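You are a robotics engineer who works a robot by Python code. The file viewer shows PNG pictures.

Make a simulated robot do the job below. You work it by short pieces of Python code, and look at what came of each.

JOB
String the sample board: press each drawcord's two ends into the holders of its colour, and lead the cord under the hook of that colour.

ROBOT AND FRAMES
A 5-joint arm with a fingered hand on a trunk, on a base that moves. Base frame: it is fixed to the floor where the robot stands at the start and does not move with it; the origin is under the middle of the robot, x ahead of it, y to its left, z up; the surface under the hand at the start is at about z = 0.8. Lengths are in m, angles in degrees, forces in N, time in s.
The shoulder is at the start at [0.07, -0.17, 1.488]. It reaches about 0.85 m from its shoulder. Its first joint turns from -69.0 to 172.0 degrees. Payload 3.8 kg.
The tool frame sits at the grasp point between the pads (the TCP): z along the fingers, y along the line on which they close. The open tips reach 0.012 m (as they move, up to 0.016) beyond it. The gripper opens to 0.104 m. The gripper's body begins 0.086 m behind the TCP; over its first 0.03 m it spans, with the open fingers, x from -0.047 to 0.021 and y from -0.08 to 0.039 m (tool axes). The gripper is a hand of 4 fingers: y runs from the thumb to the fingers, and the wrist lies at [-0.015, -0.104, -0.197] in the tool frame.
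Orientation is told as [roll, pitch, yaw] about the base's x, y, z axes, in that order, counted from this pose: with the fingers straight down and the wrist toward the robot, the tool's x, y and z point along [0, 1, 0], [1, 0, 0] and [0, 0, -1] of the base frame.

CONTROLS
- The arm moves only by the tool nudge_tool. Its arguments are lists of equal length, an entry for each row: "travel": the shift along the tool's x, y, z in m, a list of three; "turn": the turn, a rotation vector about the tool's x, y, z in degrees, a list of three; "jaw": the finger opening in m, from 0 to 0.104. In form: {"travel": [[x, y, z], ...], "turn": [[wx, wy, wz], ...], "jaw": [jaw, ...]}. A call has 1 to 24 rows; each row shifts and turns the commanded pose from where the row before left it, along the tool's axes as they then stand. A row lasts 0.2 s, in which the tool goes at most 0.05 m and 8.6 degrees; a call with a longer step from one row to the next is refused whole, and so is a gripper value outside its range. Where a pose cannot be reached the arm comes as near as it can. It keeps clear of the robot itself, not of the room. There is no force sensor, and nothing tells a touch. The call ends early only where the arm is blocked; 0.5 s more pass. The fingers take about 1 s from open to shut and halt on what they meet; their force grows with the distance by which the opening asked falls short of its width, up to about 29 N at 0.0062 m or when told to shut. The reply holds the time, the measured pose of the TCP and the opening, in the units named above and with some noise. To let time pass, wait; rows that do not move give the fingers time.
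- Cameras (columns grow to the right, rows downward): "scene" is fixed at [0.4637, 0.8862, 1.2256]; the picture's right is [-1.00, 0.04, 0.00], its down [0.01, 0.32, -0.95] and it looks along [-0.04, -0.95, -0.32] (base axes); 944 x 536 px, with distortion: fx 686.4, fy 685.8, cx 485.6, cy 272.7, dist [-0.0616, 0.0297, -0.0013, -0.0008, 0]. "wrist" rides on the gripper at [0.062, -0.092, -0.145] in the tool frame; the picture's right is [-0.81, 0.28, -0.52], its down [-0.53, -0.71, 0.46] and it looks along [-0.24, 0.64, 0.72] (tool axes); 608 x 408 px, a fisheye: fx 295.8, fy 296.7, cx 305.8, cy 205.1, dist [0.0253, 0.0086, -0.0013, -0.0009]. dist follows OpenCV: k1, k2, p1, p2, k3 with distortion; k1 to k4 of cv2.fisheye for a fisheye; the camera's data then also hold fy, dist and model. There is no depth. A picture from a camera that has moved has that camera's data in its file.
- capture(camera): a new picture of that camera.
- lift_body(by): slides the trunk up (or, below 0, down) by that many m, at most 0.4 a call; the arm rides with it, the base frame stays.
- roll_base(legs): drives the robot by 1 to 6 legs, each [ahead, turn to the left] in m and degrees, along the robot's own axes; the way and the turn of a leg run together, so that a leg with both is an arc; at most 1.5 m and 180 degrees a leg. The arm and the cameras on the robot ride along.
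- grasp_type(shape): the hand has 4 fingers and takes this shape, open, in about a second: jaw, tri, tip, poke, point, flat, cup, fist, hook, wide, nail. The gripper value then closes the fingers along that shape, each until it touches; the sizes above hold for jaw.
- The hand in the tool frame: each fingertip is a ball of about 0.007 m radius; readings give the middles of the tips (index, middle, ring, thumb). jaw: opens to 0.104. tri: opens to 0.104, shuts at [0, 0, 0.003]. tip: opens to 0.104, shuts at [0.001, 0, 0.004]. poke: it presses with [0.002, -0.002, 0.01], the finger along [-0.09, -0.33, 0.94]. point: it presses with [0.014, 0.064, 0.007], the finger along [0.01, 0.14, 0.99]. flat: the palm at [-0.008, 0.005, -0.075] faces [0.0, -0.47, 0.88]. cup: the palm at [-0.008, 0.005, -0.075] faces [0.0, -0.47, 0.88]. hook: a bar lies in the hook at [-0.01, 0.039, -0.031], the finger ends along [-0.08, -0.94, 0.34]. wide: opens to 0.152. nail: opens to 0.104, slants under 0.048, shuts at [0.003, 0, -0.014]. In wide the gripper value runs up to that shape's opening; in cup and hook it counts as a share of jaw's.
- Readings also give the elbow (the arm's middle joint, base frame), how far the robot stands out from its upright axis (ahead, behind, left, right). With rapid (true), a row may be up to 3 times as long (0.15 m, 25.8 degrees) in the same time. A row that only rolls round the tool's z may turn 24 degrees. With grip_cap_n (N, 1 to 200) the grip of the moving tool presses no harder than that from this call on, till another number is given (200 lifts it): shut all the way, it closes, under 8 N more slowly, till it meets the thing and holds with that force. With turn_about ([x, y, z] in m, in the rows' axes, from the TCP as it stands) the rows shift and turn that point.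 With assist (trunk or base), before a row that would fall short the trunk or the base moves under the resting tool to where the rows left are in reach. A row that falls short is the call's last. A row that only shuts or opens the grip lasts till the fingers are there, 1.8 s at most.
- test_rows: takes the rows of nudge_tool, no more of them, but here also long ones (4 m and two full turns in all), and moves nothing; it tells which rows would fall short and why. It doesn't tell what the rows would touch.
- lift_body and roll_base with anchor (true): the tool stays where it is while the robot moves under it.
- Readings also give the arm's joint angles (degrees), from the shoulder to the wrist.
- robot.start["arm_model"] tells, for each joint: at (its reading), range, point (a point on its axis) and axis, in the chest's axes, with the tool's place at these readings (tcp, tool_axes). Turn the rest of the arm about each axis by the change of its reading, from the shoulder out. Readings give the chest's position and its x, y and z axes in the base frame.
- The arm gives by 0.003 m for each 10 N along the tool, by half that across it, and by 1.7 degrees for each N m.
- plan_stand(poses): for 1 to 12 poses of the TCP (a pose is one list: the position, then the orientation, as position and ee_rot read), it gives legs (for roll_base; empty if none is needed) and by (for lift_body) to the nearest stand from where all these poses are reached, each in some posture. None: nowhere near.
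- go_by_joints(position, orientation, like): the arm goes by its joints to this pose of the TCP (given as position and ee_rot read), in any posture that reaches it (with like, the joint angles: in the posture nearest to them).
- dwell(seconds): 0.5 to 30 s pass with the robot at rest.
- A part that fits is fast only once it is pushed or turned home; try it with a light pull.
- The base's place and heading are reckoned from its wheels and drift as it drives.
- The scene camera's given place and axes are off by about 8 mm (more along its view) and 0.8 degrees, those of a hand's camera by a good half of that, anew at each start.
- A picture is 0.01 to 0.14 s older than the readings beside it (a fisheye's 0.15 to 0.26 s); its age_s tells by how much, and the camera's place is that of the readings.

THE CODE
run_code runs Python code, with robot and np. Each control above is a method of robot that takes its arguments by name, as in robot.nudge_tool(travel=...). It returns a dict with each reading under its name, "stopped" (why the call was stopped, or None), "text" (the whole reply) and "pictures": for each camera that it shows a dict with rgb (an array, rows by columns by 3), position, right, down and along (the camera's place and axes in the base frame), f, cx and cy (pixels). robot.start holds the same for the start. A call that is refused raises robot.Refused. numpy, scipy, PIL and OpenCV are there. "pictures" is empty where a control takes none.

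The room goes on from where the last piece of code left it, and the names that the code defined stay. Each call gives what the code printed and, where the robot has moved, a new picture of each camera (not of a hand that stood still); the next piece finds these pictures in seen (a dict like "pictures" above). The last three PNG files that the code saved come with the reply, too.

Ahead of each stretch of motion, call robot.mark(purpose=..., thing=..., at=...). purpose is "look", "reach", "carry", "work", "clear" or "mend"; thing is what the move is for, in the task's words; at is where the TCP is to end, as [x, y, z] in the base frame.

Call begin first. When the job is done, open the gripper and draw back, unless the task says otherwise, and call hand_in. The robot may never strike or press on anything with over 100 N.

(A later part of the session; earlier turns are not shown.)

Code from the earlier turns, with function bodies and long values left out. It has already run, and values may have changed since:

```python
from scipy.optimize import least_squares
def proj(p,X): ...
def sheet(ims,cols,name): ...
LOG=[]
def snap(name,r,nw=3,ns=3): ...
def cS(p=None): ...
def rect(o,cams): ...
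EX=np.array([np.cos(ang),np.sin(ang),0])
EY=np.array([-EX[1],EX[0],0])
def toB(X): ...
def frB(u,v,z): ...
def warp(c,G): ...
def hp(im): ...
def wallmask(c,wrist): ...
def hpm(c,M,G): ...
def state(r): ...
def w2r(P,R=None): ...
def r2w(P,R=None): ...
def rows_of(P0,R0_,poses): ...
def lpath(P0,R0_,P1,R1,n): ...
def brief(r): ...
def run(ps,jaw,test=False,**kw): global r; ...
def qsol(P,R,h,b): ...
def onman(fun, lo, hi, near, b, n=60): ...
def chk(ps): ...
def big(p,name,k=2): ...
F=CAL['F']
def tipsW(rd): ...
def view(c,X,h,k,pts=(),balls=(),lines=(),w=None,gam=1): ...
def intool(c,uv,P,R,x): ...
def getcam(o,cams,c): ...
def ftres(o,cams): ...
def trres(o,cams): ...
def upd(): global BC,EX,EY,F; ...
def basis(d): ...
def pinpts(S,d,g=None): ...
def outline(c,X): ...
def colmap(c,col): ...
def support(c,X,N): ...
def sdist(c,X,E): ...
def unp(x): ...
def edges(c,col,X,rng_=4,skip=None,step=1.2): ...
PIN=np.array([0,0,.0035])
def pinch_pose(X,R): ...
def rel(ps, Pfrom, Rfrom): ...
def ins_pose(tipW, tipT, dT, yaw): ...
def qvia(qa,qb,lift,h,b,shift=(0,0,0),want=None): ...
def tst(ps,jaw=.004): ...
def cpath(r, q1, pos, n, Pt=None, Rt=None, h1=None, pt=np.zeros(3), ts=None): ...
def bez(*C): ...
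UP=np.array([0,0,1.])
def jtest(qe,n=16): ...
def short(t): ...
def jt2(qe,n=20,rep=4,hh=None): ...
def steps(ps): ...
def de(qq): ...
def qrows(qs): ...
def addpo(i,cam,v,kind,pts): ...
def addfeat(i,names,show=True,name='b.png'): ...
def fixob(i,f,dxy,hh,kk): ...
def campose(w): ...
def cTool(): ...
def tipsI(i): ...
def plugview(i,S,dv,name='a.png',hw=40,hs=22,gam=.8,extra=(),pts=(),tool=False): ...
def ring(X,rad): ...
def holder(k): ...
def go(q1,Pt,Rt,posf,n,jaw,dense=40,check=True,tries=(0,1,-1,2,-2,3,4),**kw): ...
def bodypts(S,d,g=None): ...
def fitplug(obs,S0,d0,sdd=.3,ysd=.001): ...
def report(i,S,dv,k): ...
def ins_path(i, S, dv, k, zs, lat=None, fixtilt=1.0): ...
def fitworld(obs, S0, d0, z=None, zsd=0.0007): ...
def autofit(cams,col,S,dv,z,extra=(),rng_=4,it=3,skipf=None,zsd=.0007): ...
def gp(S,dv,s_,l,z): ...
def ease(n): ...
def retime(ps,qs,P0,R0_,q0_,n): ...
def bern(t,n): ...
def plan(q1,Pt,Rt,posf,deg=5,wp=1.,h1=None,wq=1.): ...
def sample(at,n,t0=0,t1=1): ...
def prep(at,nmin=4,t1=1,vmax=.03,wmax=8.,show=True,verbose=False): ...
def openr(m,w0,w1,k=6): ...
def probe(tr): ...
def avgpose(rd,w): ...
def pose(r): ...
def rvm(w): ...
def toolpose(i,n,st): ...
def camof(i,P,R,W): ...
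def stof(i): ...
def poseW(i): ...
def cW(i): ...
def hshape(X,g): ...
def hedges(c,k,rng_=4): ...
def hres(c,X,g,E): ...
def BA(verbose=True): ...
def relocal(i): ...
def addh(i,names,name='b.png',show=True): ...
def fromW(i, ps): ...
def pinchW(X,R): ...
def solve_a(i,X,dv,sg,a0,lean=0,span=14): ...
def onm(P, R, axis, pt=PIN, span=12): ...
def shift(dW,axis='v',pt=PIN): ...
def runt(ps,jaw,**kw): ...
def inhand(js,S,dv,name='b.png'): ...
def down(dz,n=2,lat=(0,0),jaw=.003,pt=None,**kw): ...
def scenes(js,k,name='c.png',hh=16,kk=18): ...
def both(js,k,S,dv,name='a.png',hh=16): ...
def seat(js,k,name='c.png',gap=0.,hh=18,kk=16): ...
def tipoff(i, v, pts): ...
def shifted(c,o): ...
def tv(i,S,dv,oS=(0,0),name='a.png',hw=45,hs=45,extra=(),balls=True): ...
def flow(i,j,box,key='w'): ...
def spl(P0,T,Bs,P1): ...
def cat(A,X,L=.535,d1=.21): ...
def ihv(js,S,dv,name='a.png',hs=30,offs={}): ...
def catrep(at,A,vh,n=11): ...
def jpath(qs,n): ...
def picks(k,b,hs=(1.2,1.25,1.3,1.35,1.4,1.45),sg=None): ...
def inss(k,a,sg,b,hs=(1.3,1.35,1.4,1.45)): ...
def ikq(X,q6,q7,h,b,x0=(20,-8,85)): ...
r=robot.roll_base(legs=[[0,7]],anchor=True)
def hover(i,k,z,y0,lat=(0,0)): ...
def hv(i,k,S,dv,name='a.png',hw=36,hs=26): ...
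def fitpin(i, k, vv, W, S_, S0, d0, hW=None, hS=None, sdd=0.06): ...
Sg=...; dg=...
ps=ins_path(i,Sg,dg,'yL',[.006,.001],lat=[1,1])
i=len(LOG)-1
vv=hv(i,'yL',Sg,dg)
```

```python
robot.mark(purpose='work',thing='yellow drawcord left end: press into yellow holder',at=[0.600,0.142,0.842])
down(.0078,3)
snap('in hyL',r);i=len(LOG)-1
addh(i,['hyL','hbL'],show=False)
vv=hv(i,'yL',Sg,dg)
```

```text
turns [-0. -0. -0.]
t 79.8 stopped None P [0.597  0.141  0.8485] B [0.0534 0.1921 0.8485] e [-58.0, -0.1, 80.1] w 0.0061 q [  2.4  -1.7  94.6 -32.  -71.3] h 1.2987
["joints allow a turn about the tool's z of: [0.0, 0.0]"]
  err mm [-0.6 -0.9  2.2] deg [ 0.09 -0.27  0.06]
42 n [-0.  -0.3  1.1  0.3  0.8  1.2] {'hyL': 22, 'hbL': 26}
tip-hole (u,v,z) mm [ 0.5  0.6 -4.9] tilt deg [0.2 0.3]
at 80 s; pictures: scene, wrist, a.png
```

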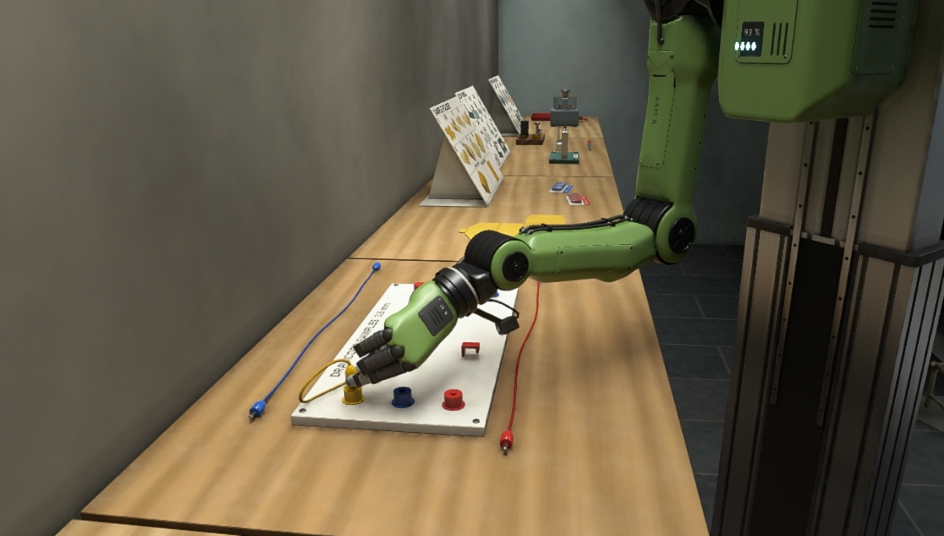

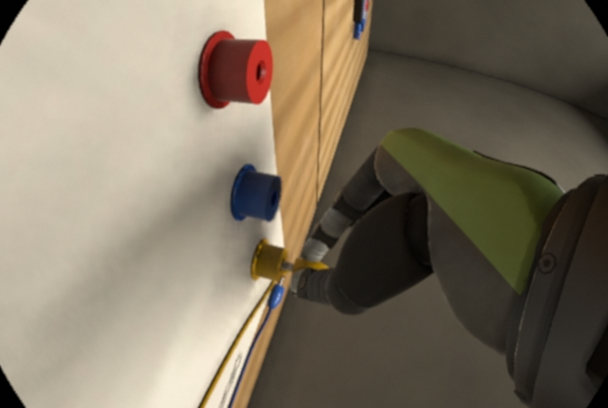

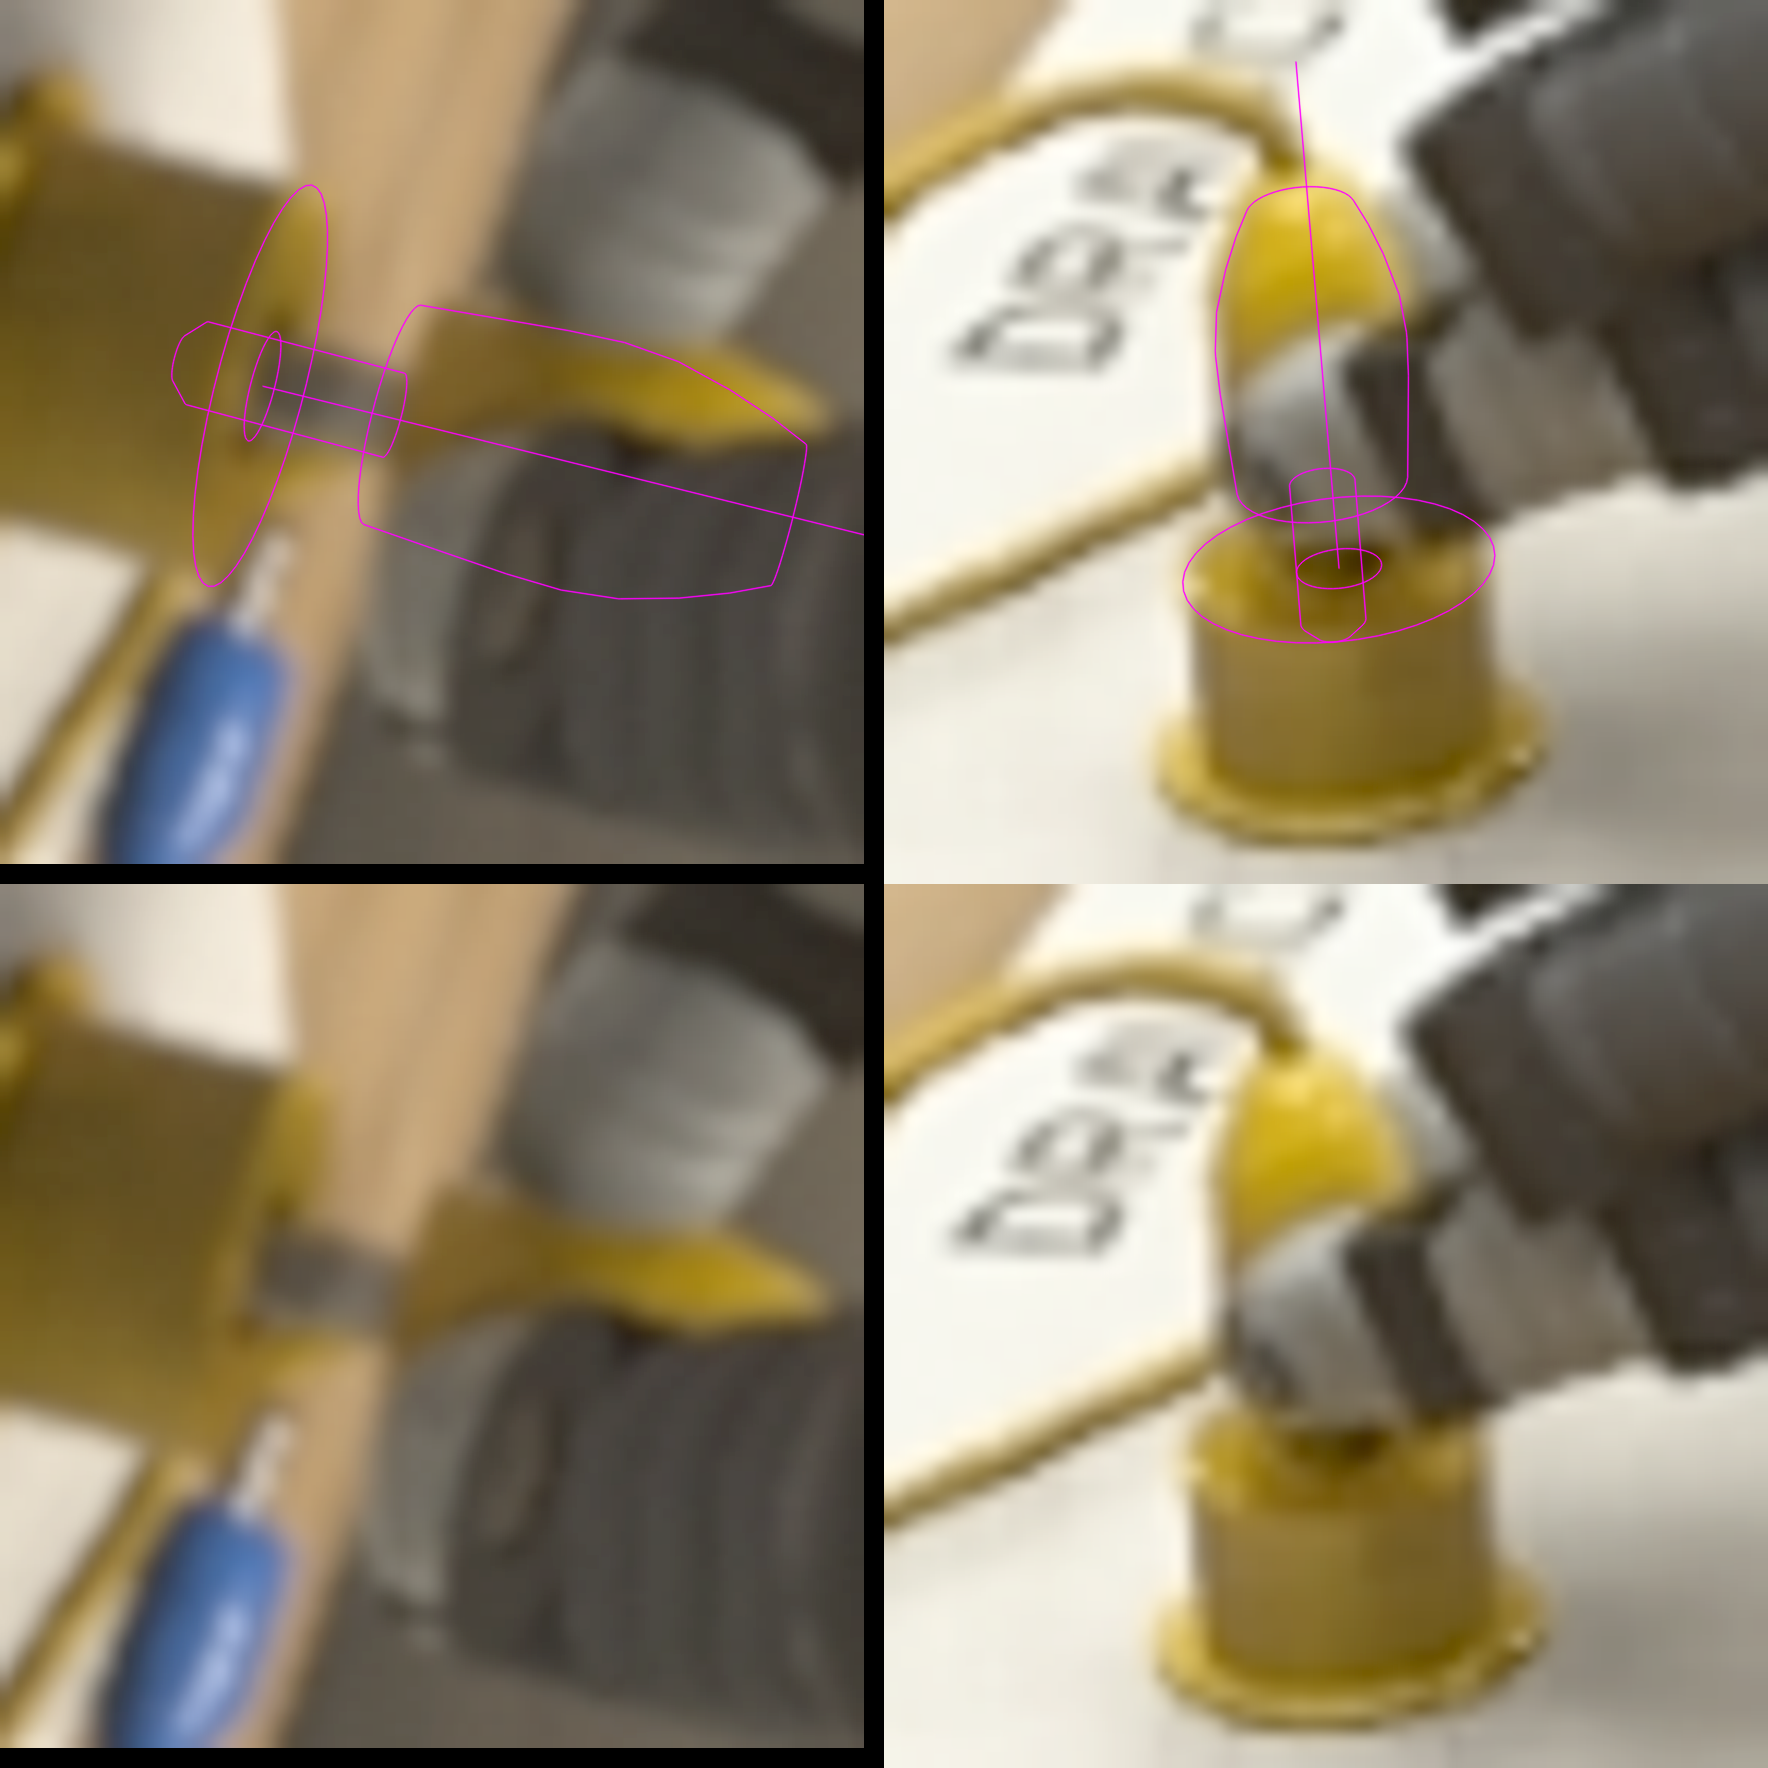

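```python
down(.003,2)
snap('in2 hyL',r);i=len(LOG)-1
addh(i,['hyL','hbL'],show=False)
vv=hv(i,'yL',Sg,dg);print(r['fingertips'])
```

```text
turns [-0. -0.]
t 80.8 stopped None P [0.5981 0.1409 0.846 ] B [0.0545 0.1922 0.846 ] e [-58.1, 0.0, 80.0] w 0.0056 q [  2.4  -1.7  94.1 -31.5 -71.2] h 1.2987
["joints allow a turn about the tool's z of: [0.0, 0.0]"]
  err mm [ 1.1 -0.1  0.5] deg [ 0.01 -0.05 -0.08]
43 n [-1.4 -0.   1.3  0.3  0.5  1.2] {'hyL': 24, 'hbL': 19}
tip-hole (u,v,z) mm [ 0.3  0.7 -7.3] tilt deg [0.3 0.3]
[[0.0007, 0.0077, 0.0039], [-0.0086, -0.0025, -0.0589], [-0.026, -0.0048, -0.0647], [0.001, -0.0129, 0.0027]]
at 81 s; pictures: scene, wrist, a.png
```

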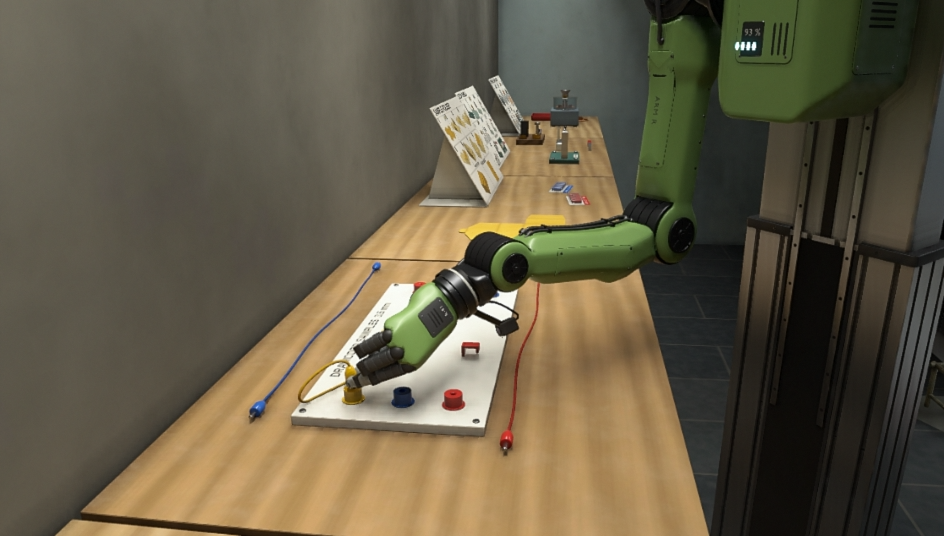

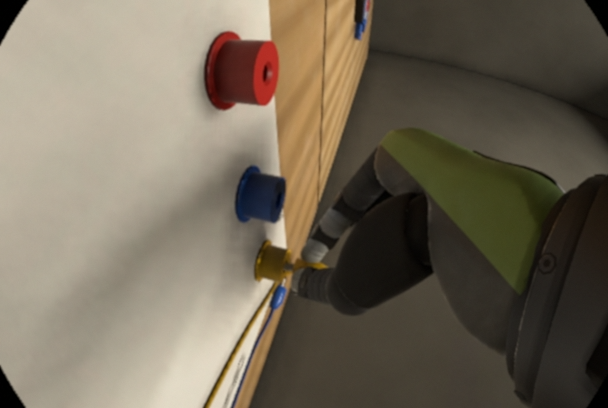

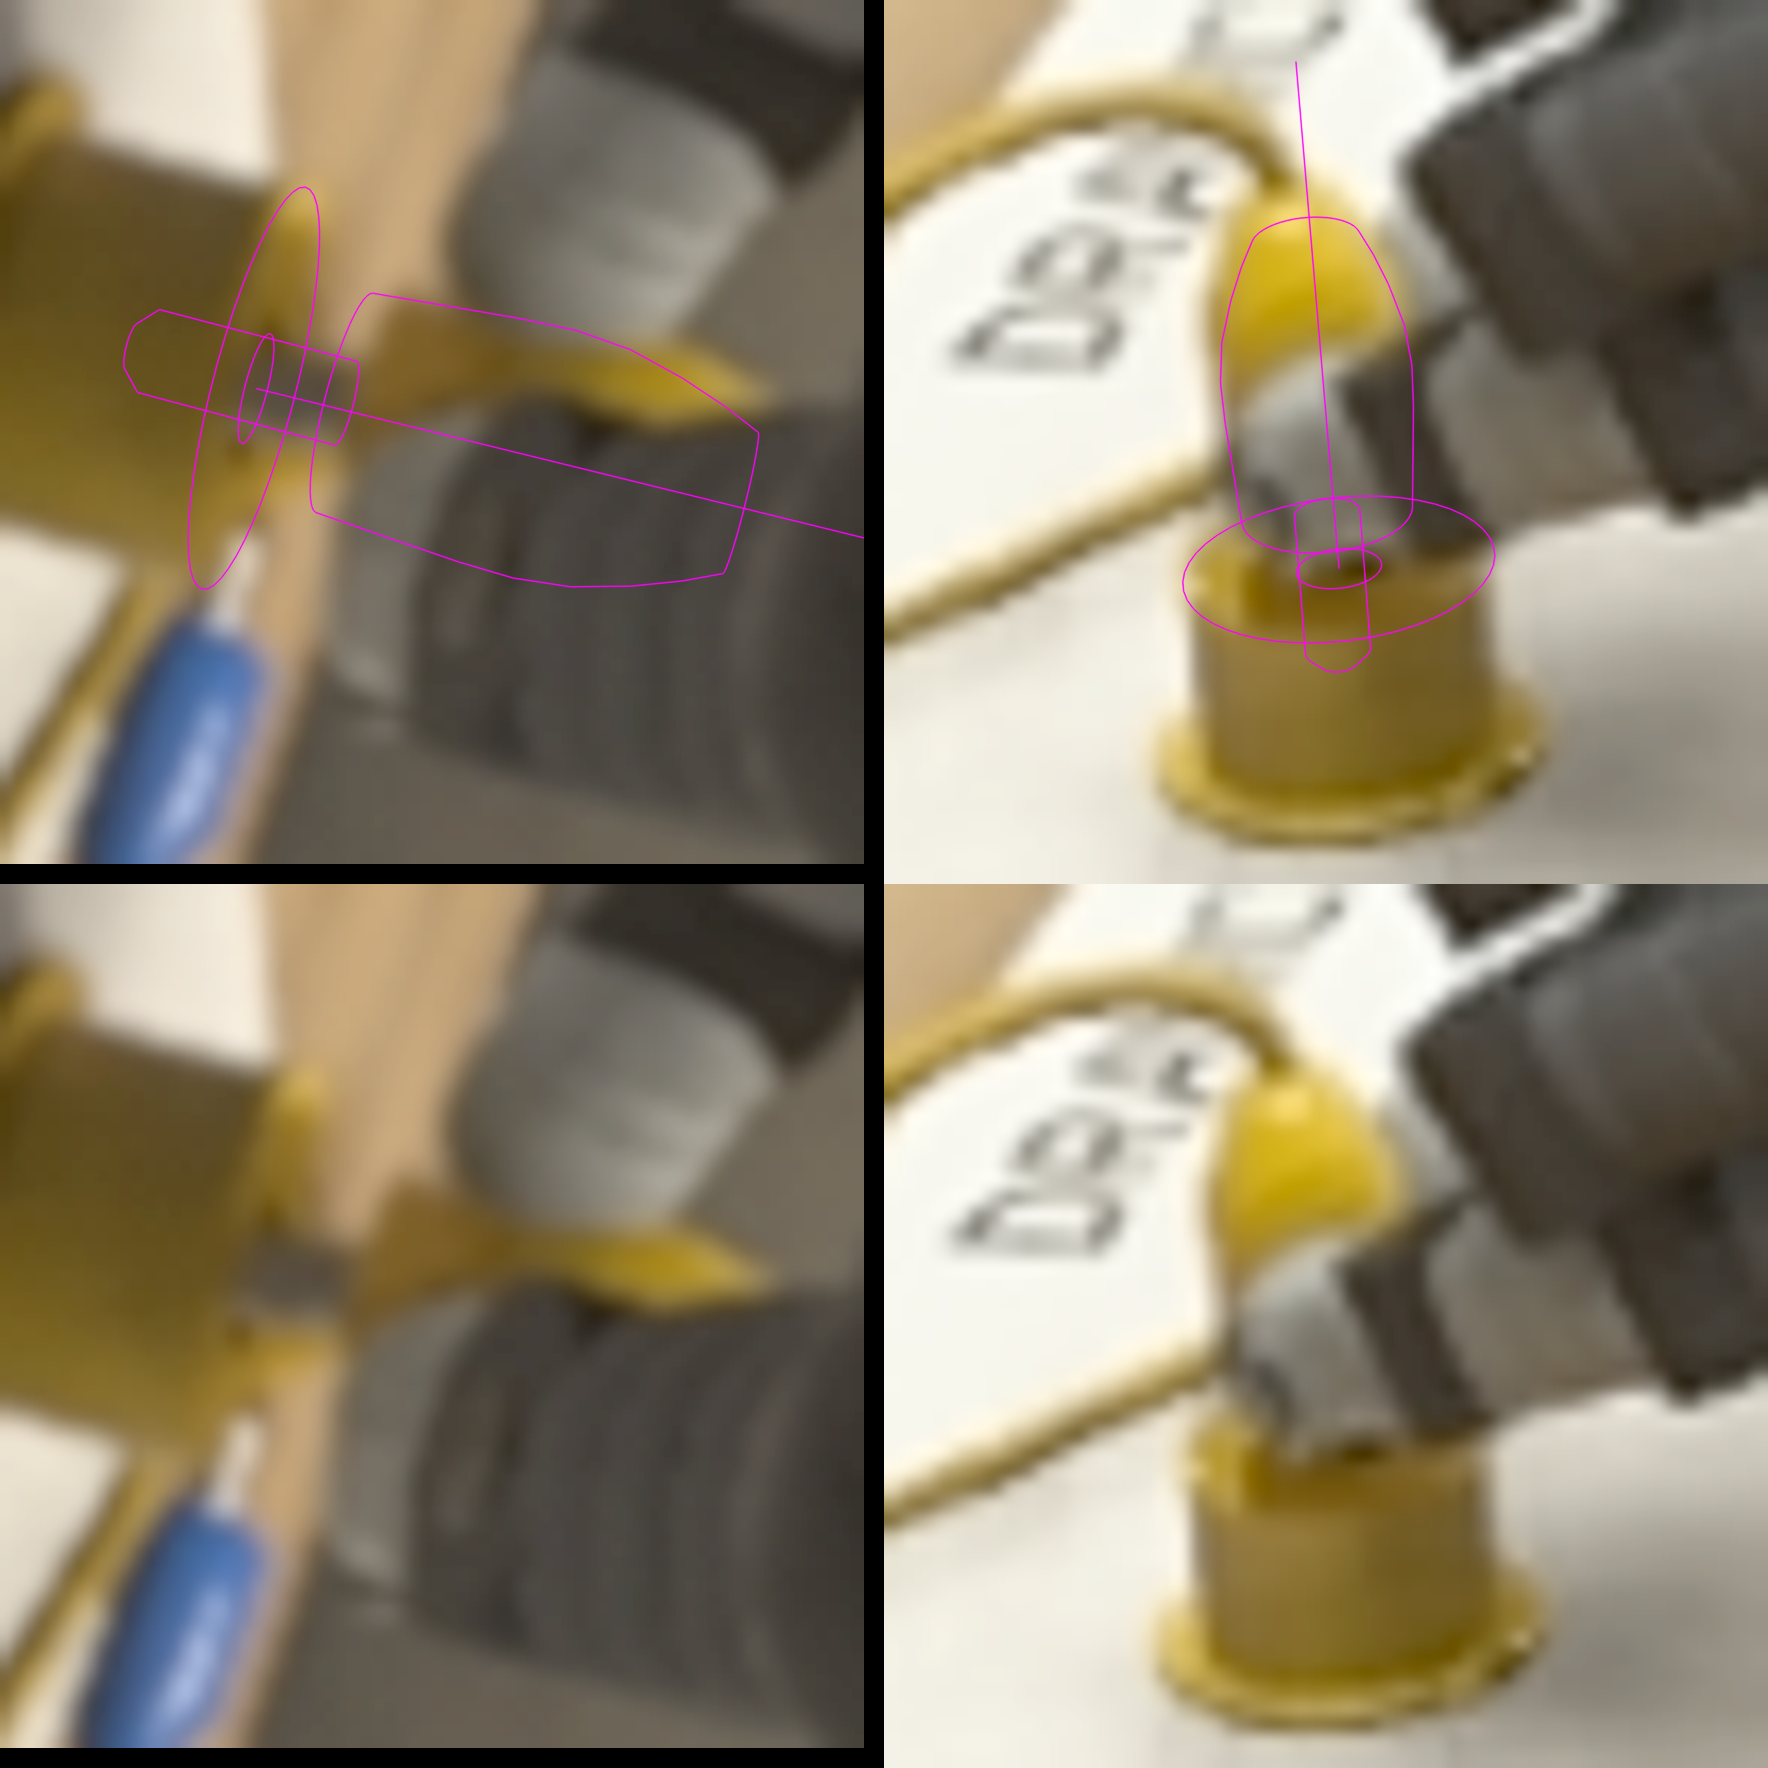

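```python
P,R=poseW(i);e=P+R@PIN-F['hyL'];print('pinch-hole',np.round([e@EX*1e3,e@EY*1e3,e[2]*1e3],1))
fw=R[:,2]*[1,1,0];fw/=np.linalg.norm(fw);adv=.0015-e@fw;print(adv)
ps=shift([UP*.0025,UP*.004+fw*adv*.25,UP*.006+fw*adv*.8,UP*.0062+fw*adv],pt=PIN)
runt(ps,[.018,.024,.024,.024])
snap('regrip hyL',r);i=len(LOG)-1
addh(i,['hyL','hbL'],show=False)
def sv(i,k,gap,name='a.png',hw=36,hs=26):
    X=F['h'+k];Sw,dw=X+UP*gap,-UP;o=[];raw=[];T=tipsI(i)[[0,3]]
    for c,h_ in ((cW(i),hw),(cS(LOG[i]['s']),hs)):
        o.append(view(c,X+UP*.010,h_,400//h_,gam=.7,lines=[outline(c,bodypts(Sw,dw)),ring(X,.011)],balls=[(t,.007) for t in T]));raw.append(view(c,X+UP*.010,h_,400//h_,gam=.7))
    sheet(o+raw,2,name);P,R=poseW(i);e=P+R@PIN-X;print('pinch-hole',np.round([e@EX*1e3,e@EY*1e3,e[2]*1e3],1),LOG[i]['r']['fingertips'][0],LOG[i]['r']['fingertips'][3]);return o
vv=sv(i,'yL',.006)
```

```text
pinch-hole [-5.7  1.9 15.5]
0.007199144632707752
turns [ 0.  -0.1 -0.2 -0.3]
t 82.2 stopped None P [0.6055 0.1404 0.8495] B [0.0619 0.193  0.8495] e [-57.9, 0.4, 79.7] w 0.0237 q [  3.3  -1.1  93.9 -32.6 -70.7] h 1.2985
["joints allow a turn about the tool's z of: [0.0, 0.0]"]
  err mm [ 0.3  0.7 -2.7] deg [-0.3   0.28  0.05]
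44 n [-1.5 -1.5  0.7  0.3  1.1  0.9] {'hyL': 31, 'hbL': 44}
pinch-hole [ 1.8  1.2 18.4] [0.0003, 0.0202, 0.0047] [0.0, -0.0208, 0.0035]
at 82 s; pictures: scene, wrist, a.png
```

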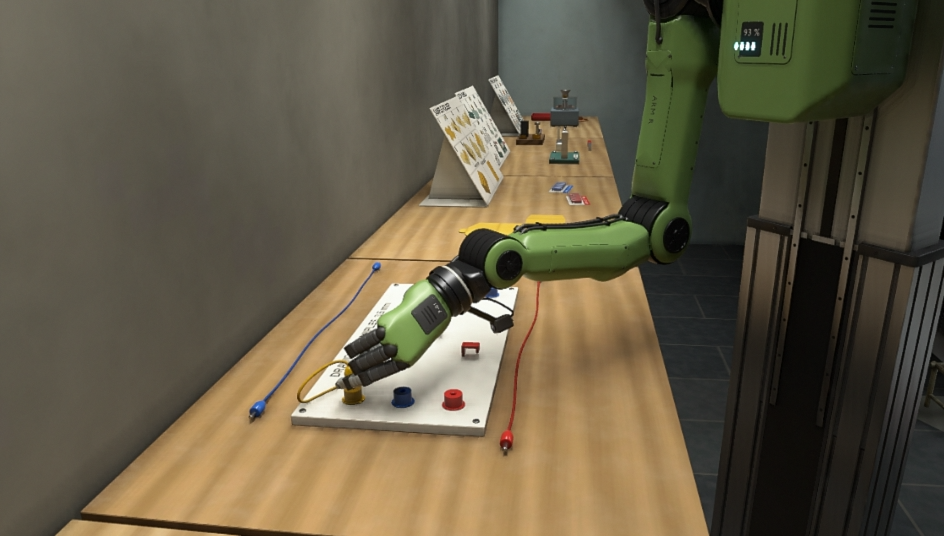

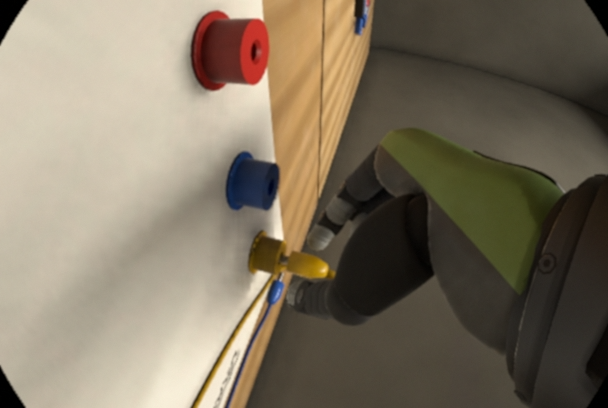

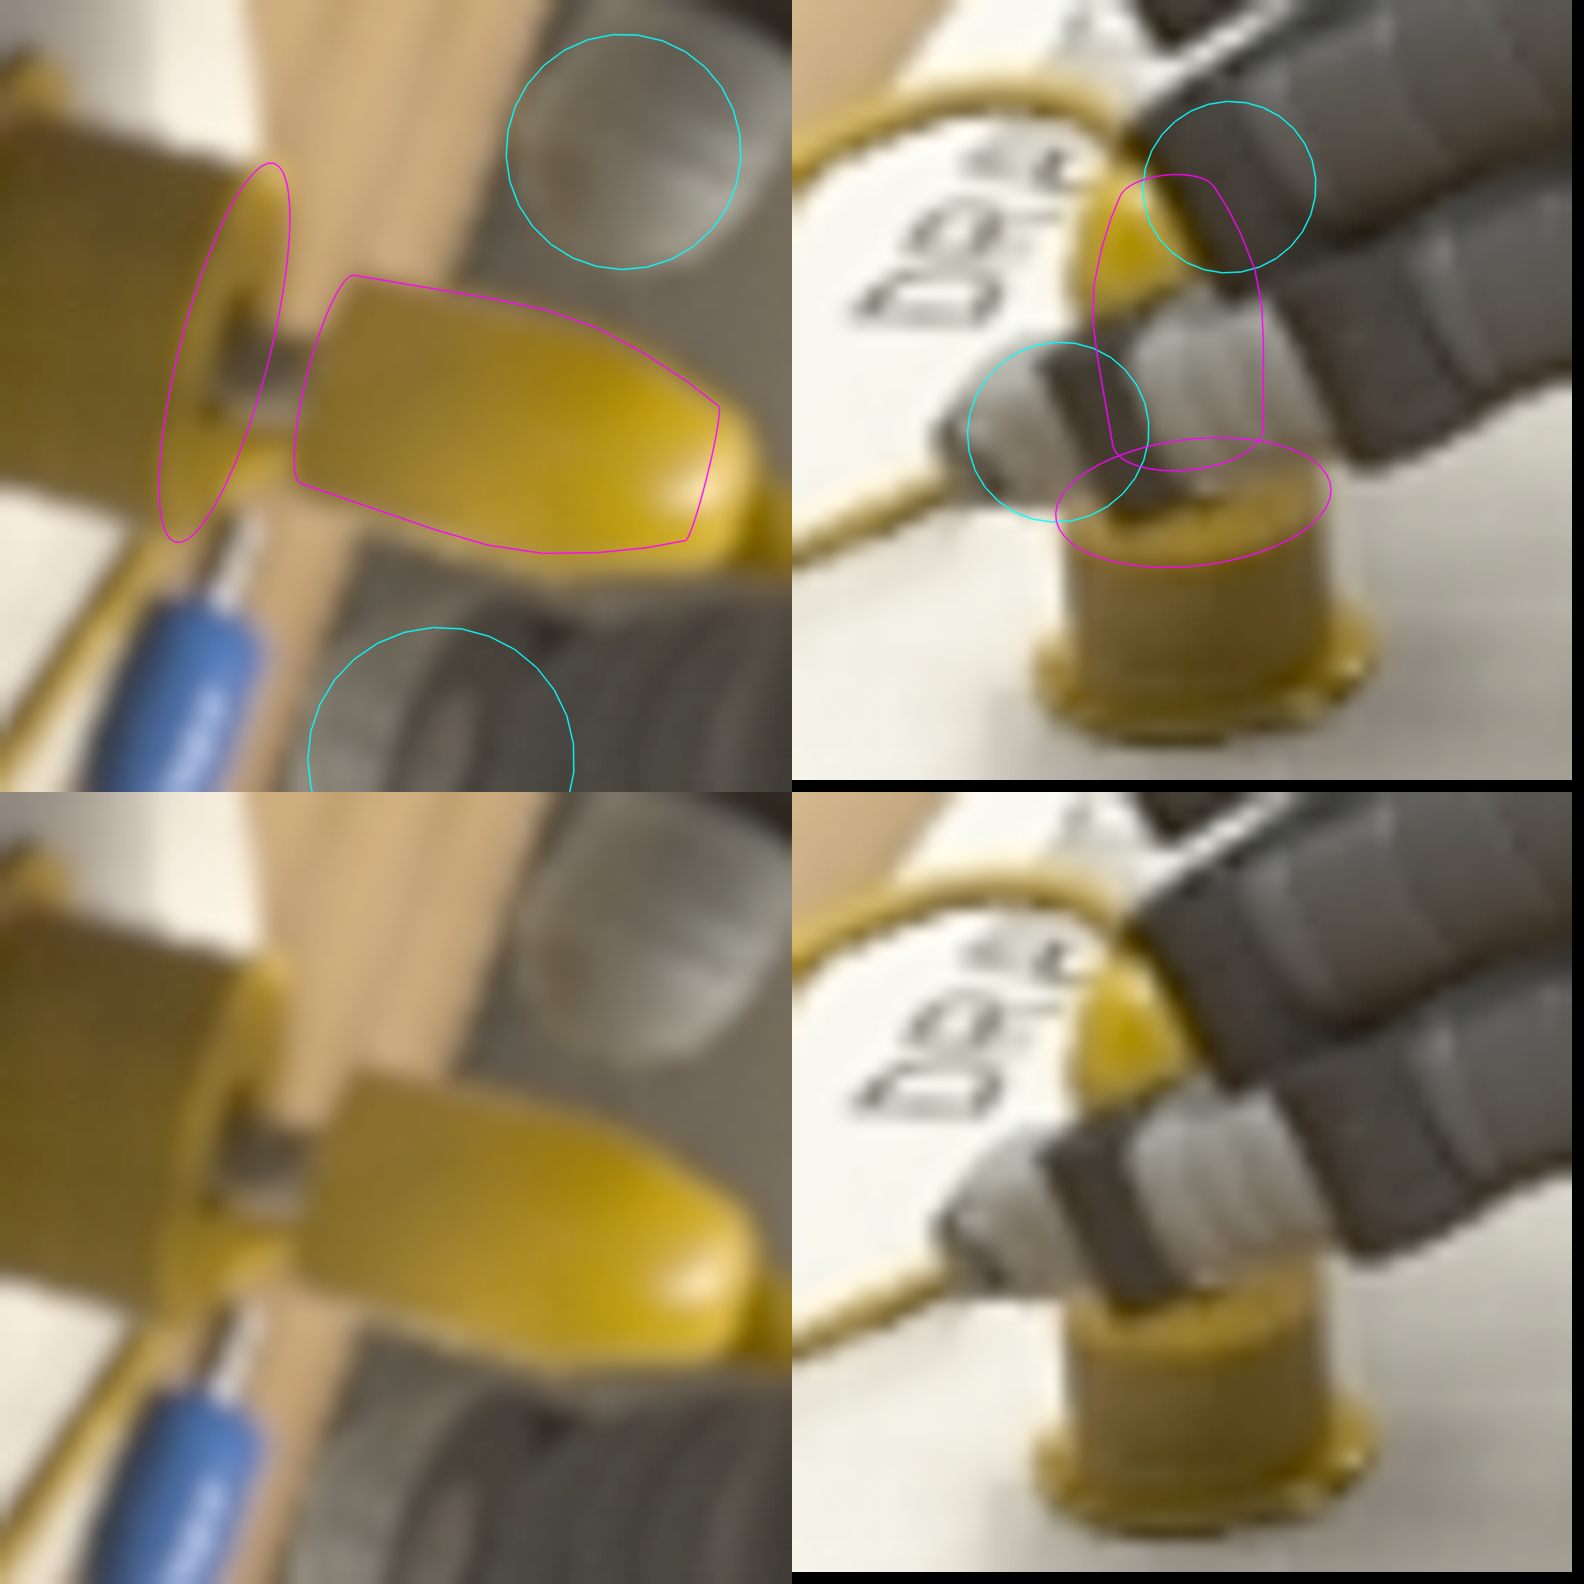

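```python
def press(dz,n=5):
    P0,R0r=pose(r);ps=[(P0,R0r)]+shift([-UP*dz*t for t in np.arange(1,n+1)/n],pt=PIN);return runt(ps,.003)
press(.013)
snap('press hyL',r);i=len(LOG)-1
addh(i,['hyL','hbL'],show=False)
vv=sv(i,'yL',0)
```

```text
turns [-0. -0. -0. -0. -0.]
t 84.3 stopped None P [0.606  0.1419 0.8462] B [0.0621 0.1945 0.8462] e [-58.7, -0.5, 79.7] w 0.0093 q [  3.4  -1.   92.2 -29.9 -70.6] h 1.2997
["joints allow a turn about the tool's z of: [0.0, 0.0]"]
  err mm [0.4 1.5 9.7] deg [ 0.61 -0.95 -0.02]
45 n [-0.7 -2.4  1.  -0.   0.9  0.8] {'hyL': 24, 'hbL': 32}
pinch-hole [ 2.9  2.1 15.4] [0.0013, 0.0101, 0.0027] [-0.003, -0.0108, 0.0015]
at 84 s; pictures: scene, wrist, a.png
```

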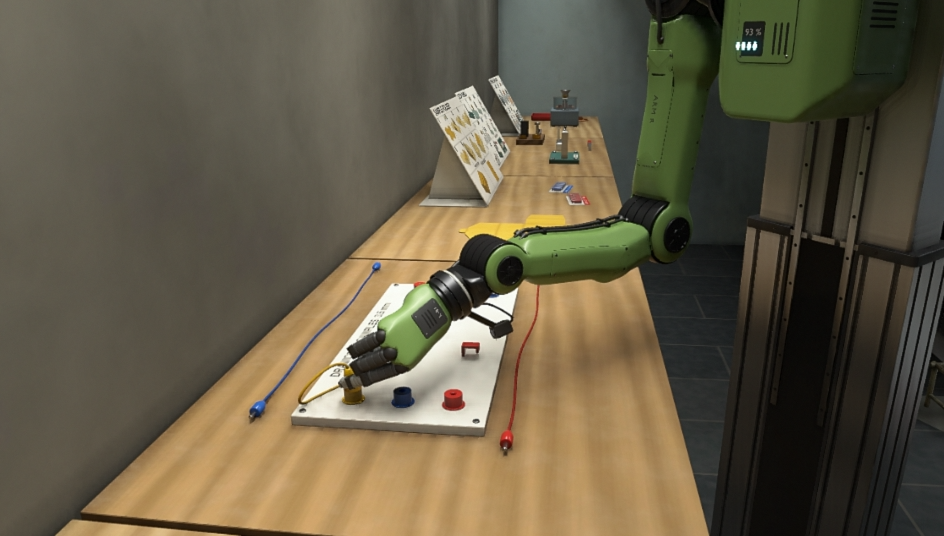

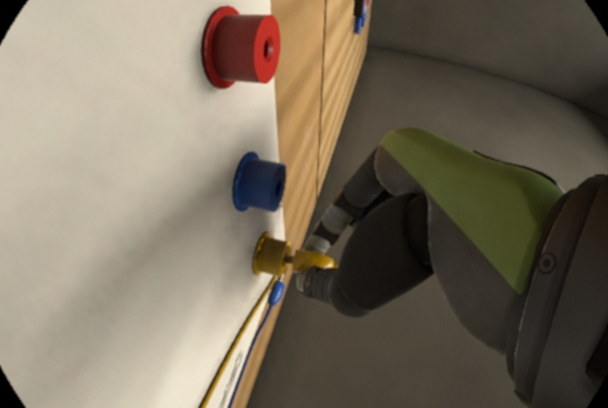

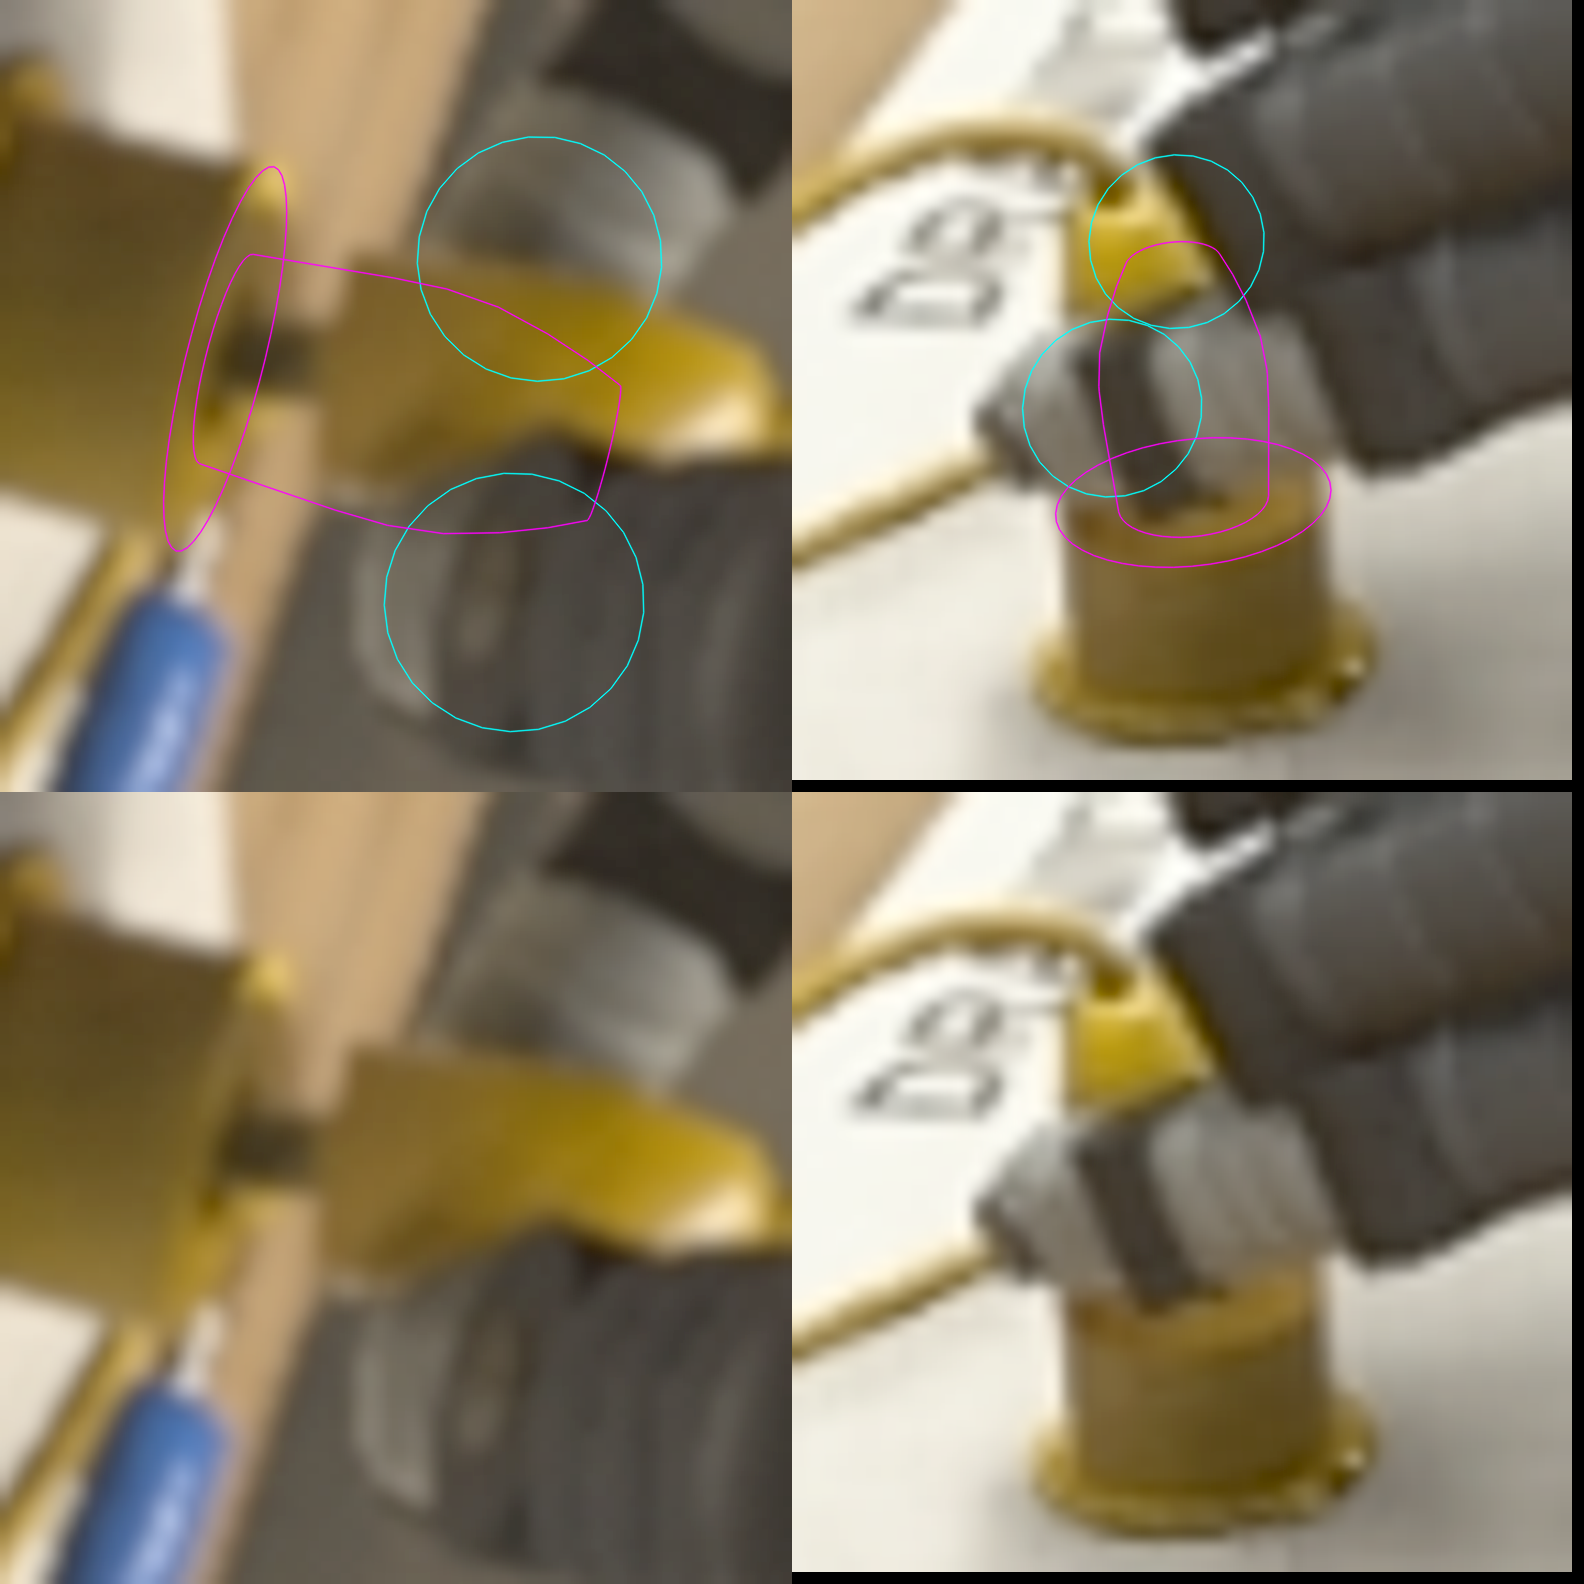

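```python
lat=-.0014*EX-.0036*EY
ps=shift([UP*.004+lat*.4,UP*.005+lat],pt=PIN)
runt(ps,.003)
snap('straighten hyL',r);i=len(LOG)-1
addh(i,['hyL','hbL'],show=False)
vv=sv(i,'yL',0.006)
```

```text
turns [-0.  -0.1]
t 85.1 stopped None P [0.6046 0.1384 0.847 ] B [0.0613 0.1908 0.847 ] e [-58.5, -0.3, 79.6] w 0.0094 q [  2.9  -0.8  93.3 -30.7 -70.4] h 1.2993
["joints allow a turn about the tool's z of: [0.0, 0.0]"]
  err mm [ 0.6 -0.2 -4.2] deg [-0.2   0.21  0.02]
46 n [-0.9 -0.4  1.   0.4  1.4  1.2] {'hyL': 23, 'hbL': 22}
pinch-hole [ 1.6  0.2 16.1] [0.0013, 0.0101, 0.0027] [-0.0003, -0.0114, 0.0025]
at 85 s; pictures: scene, wrist, a.png
```

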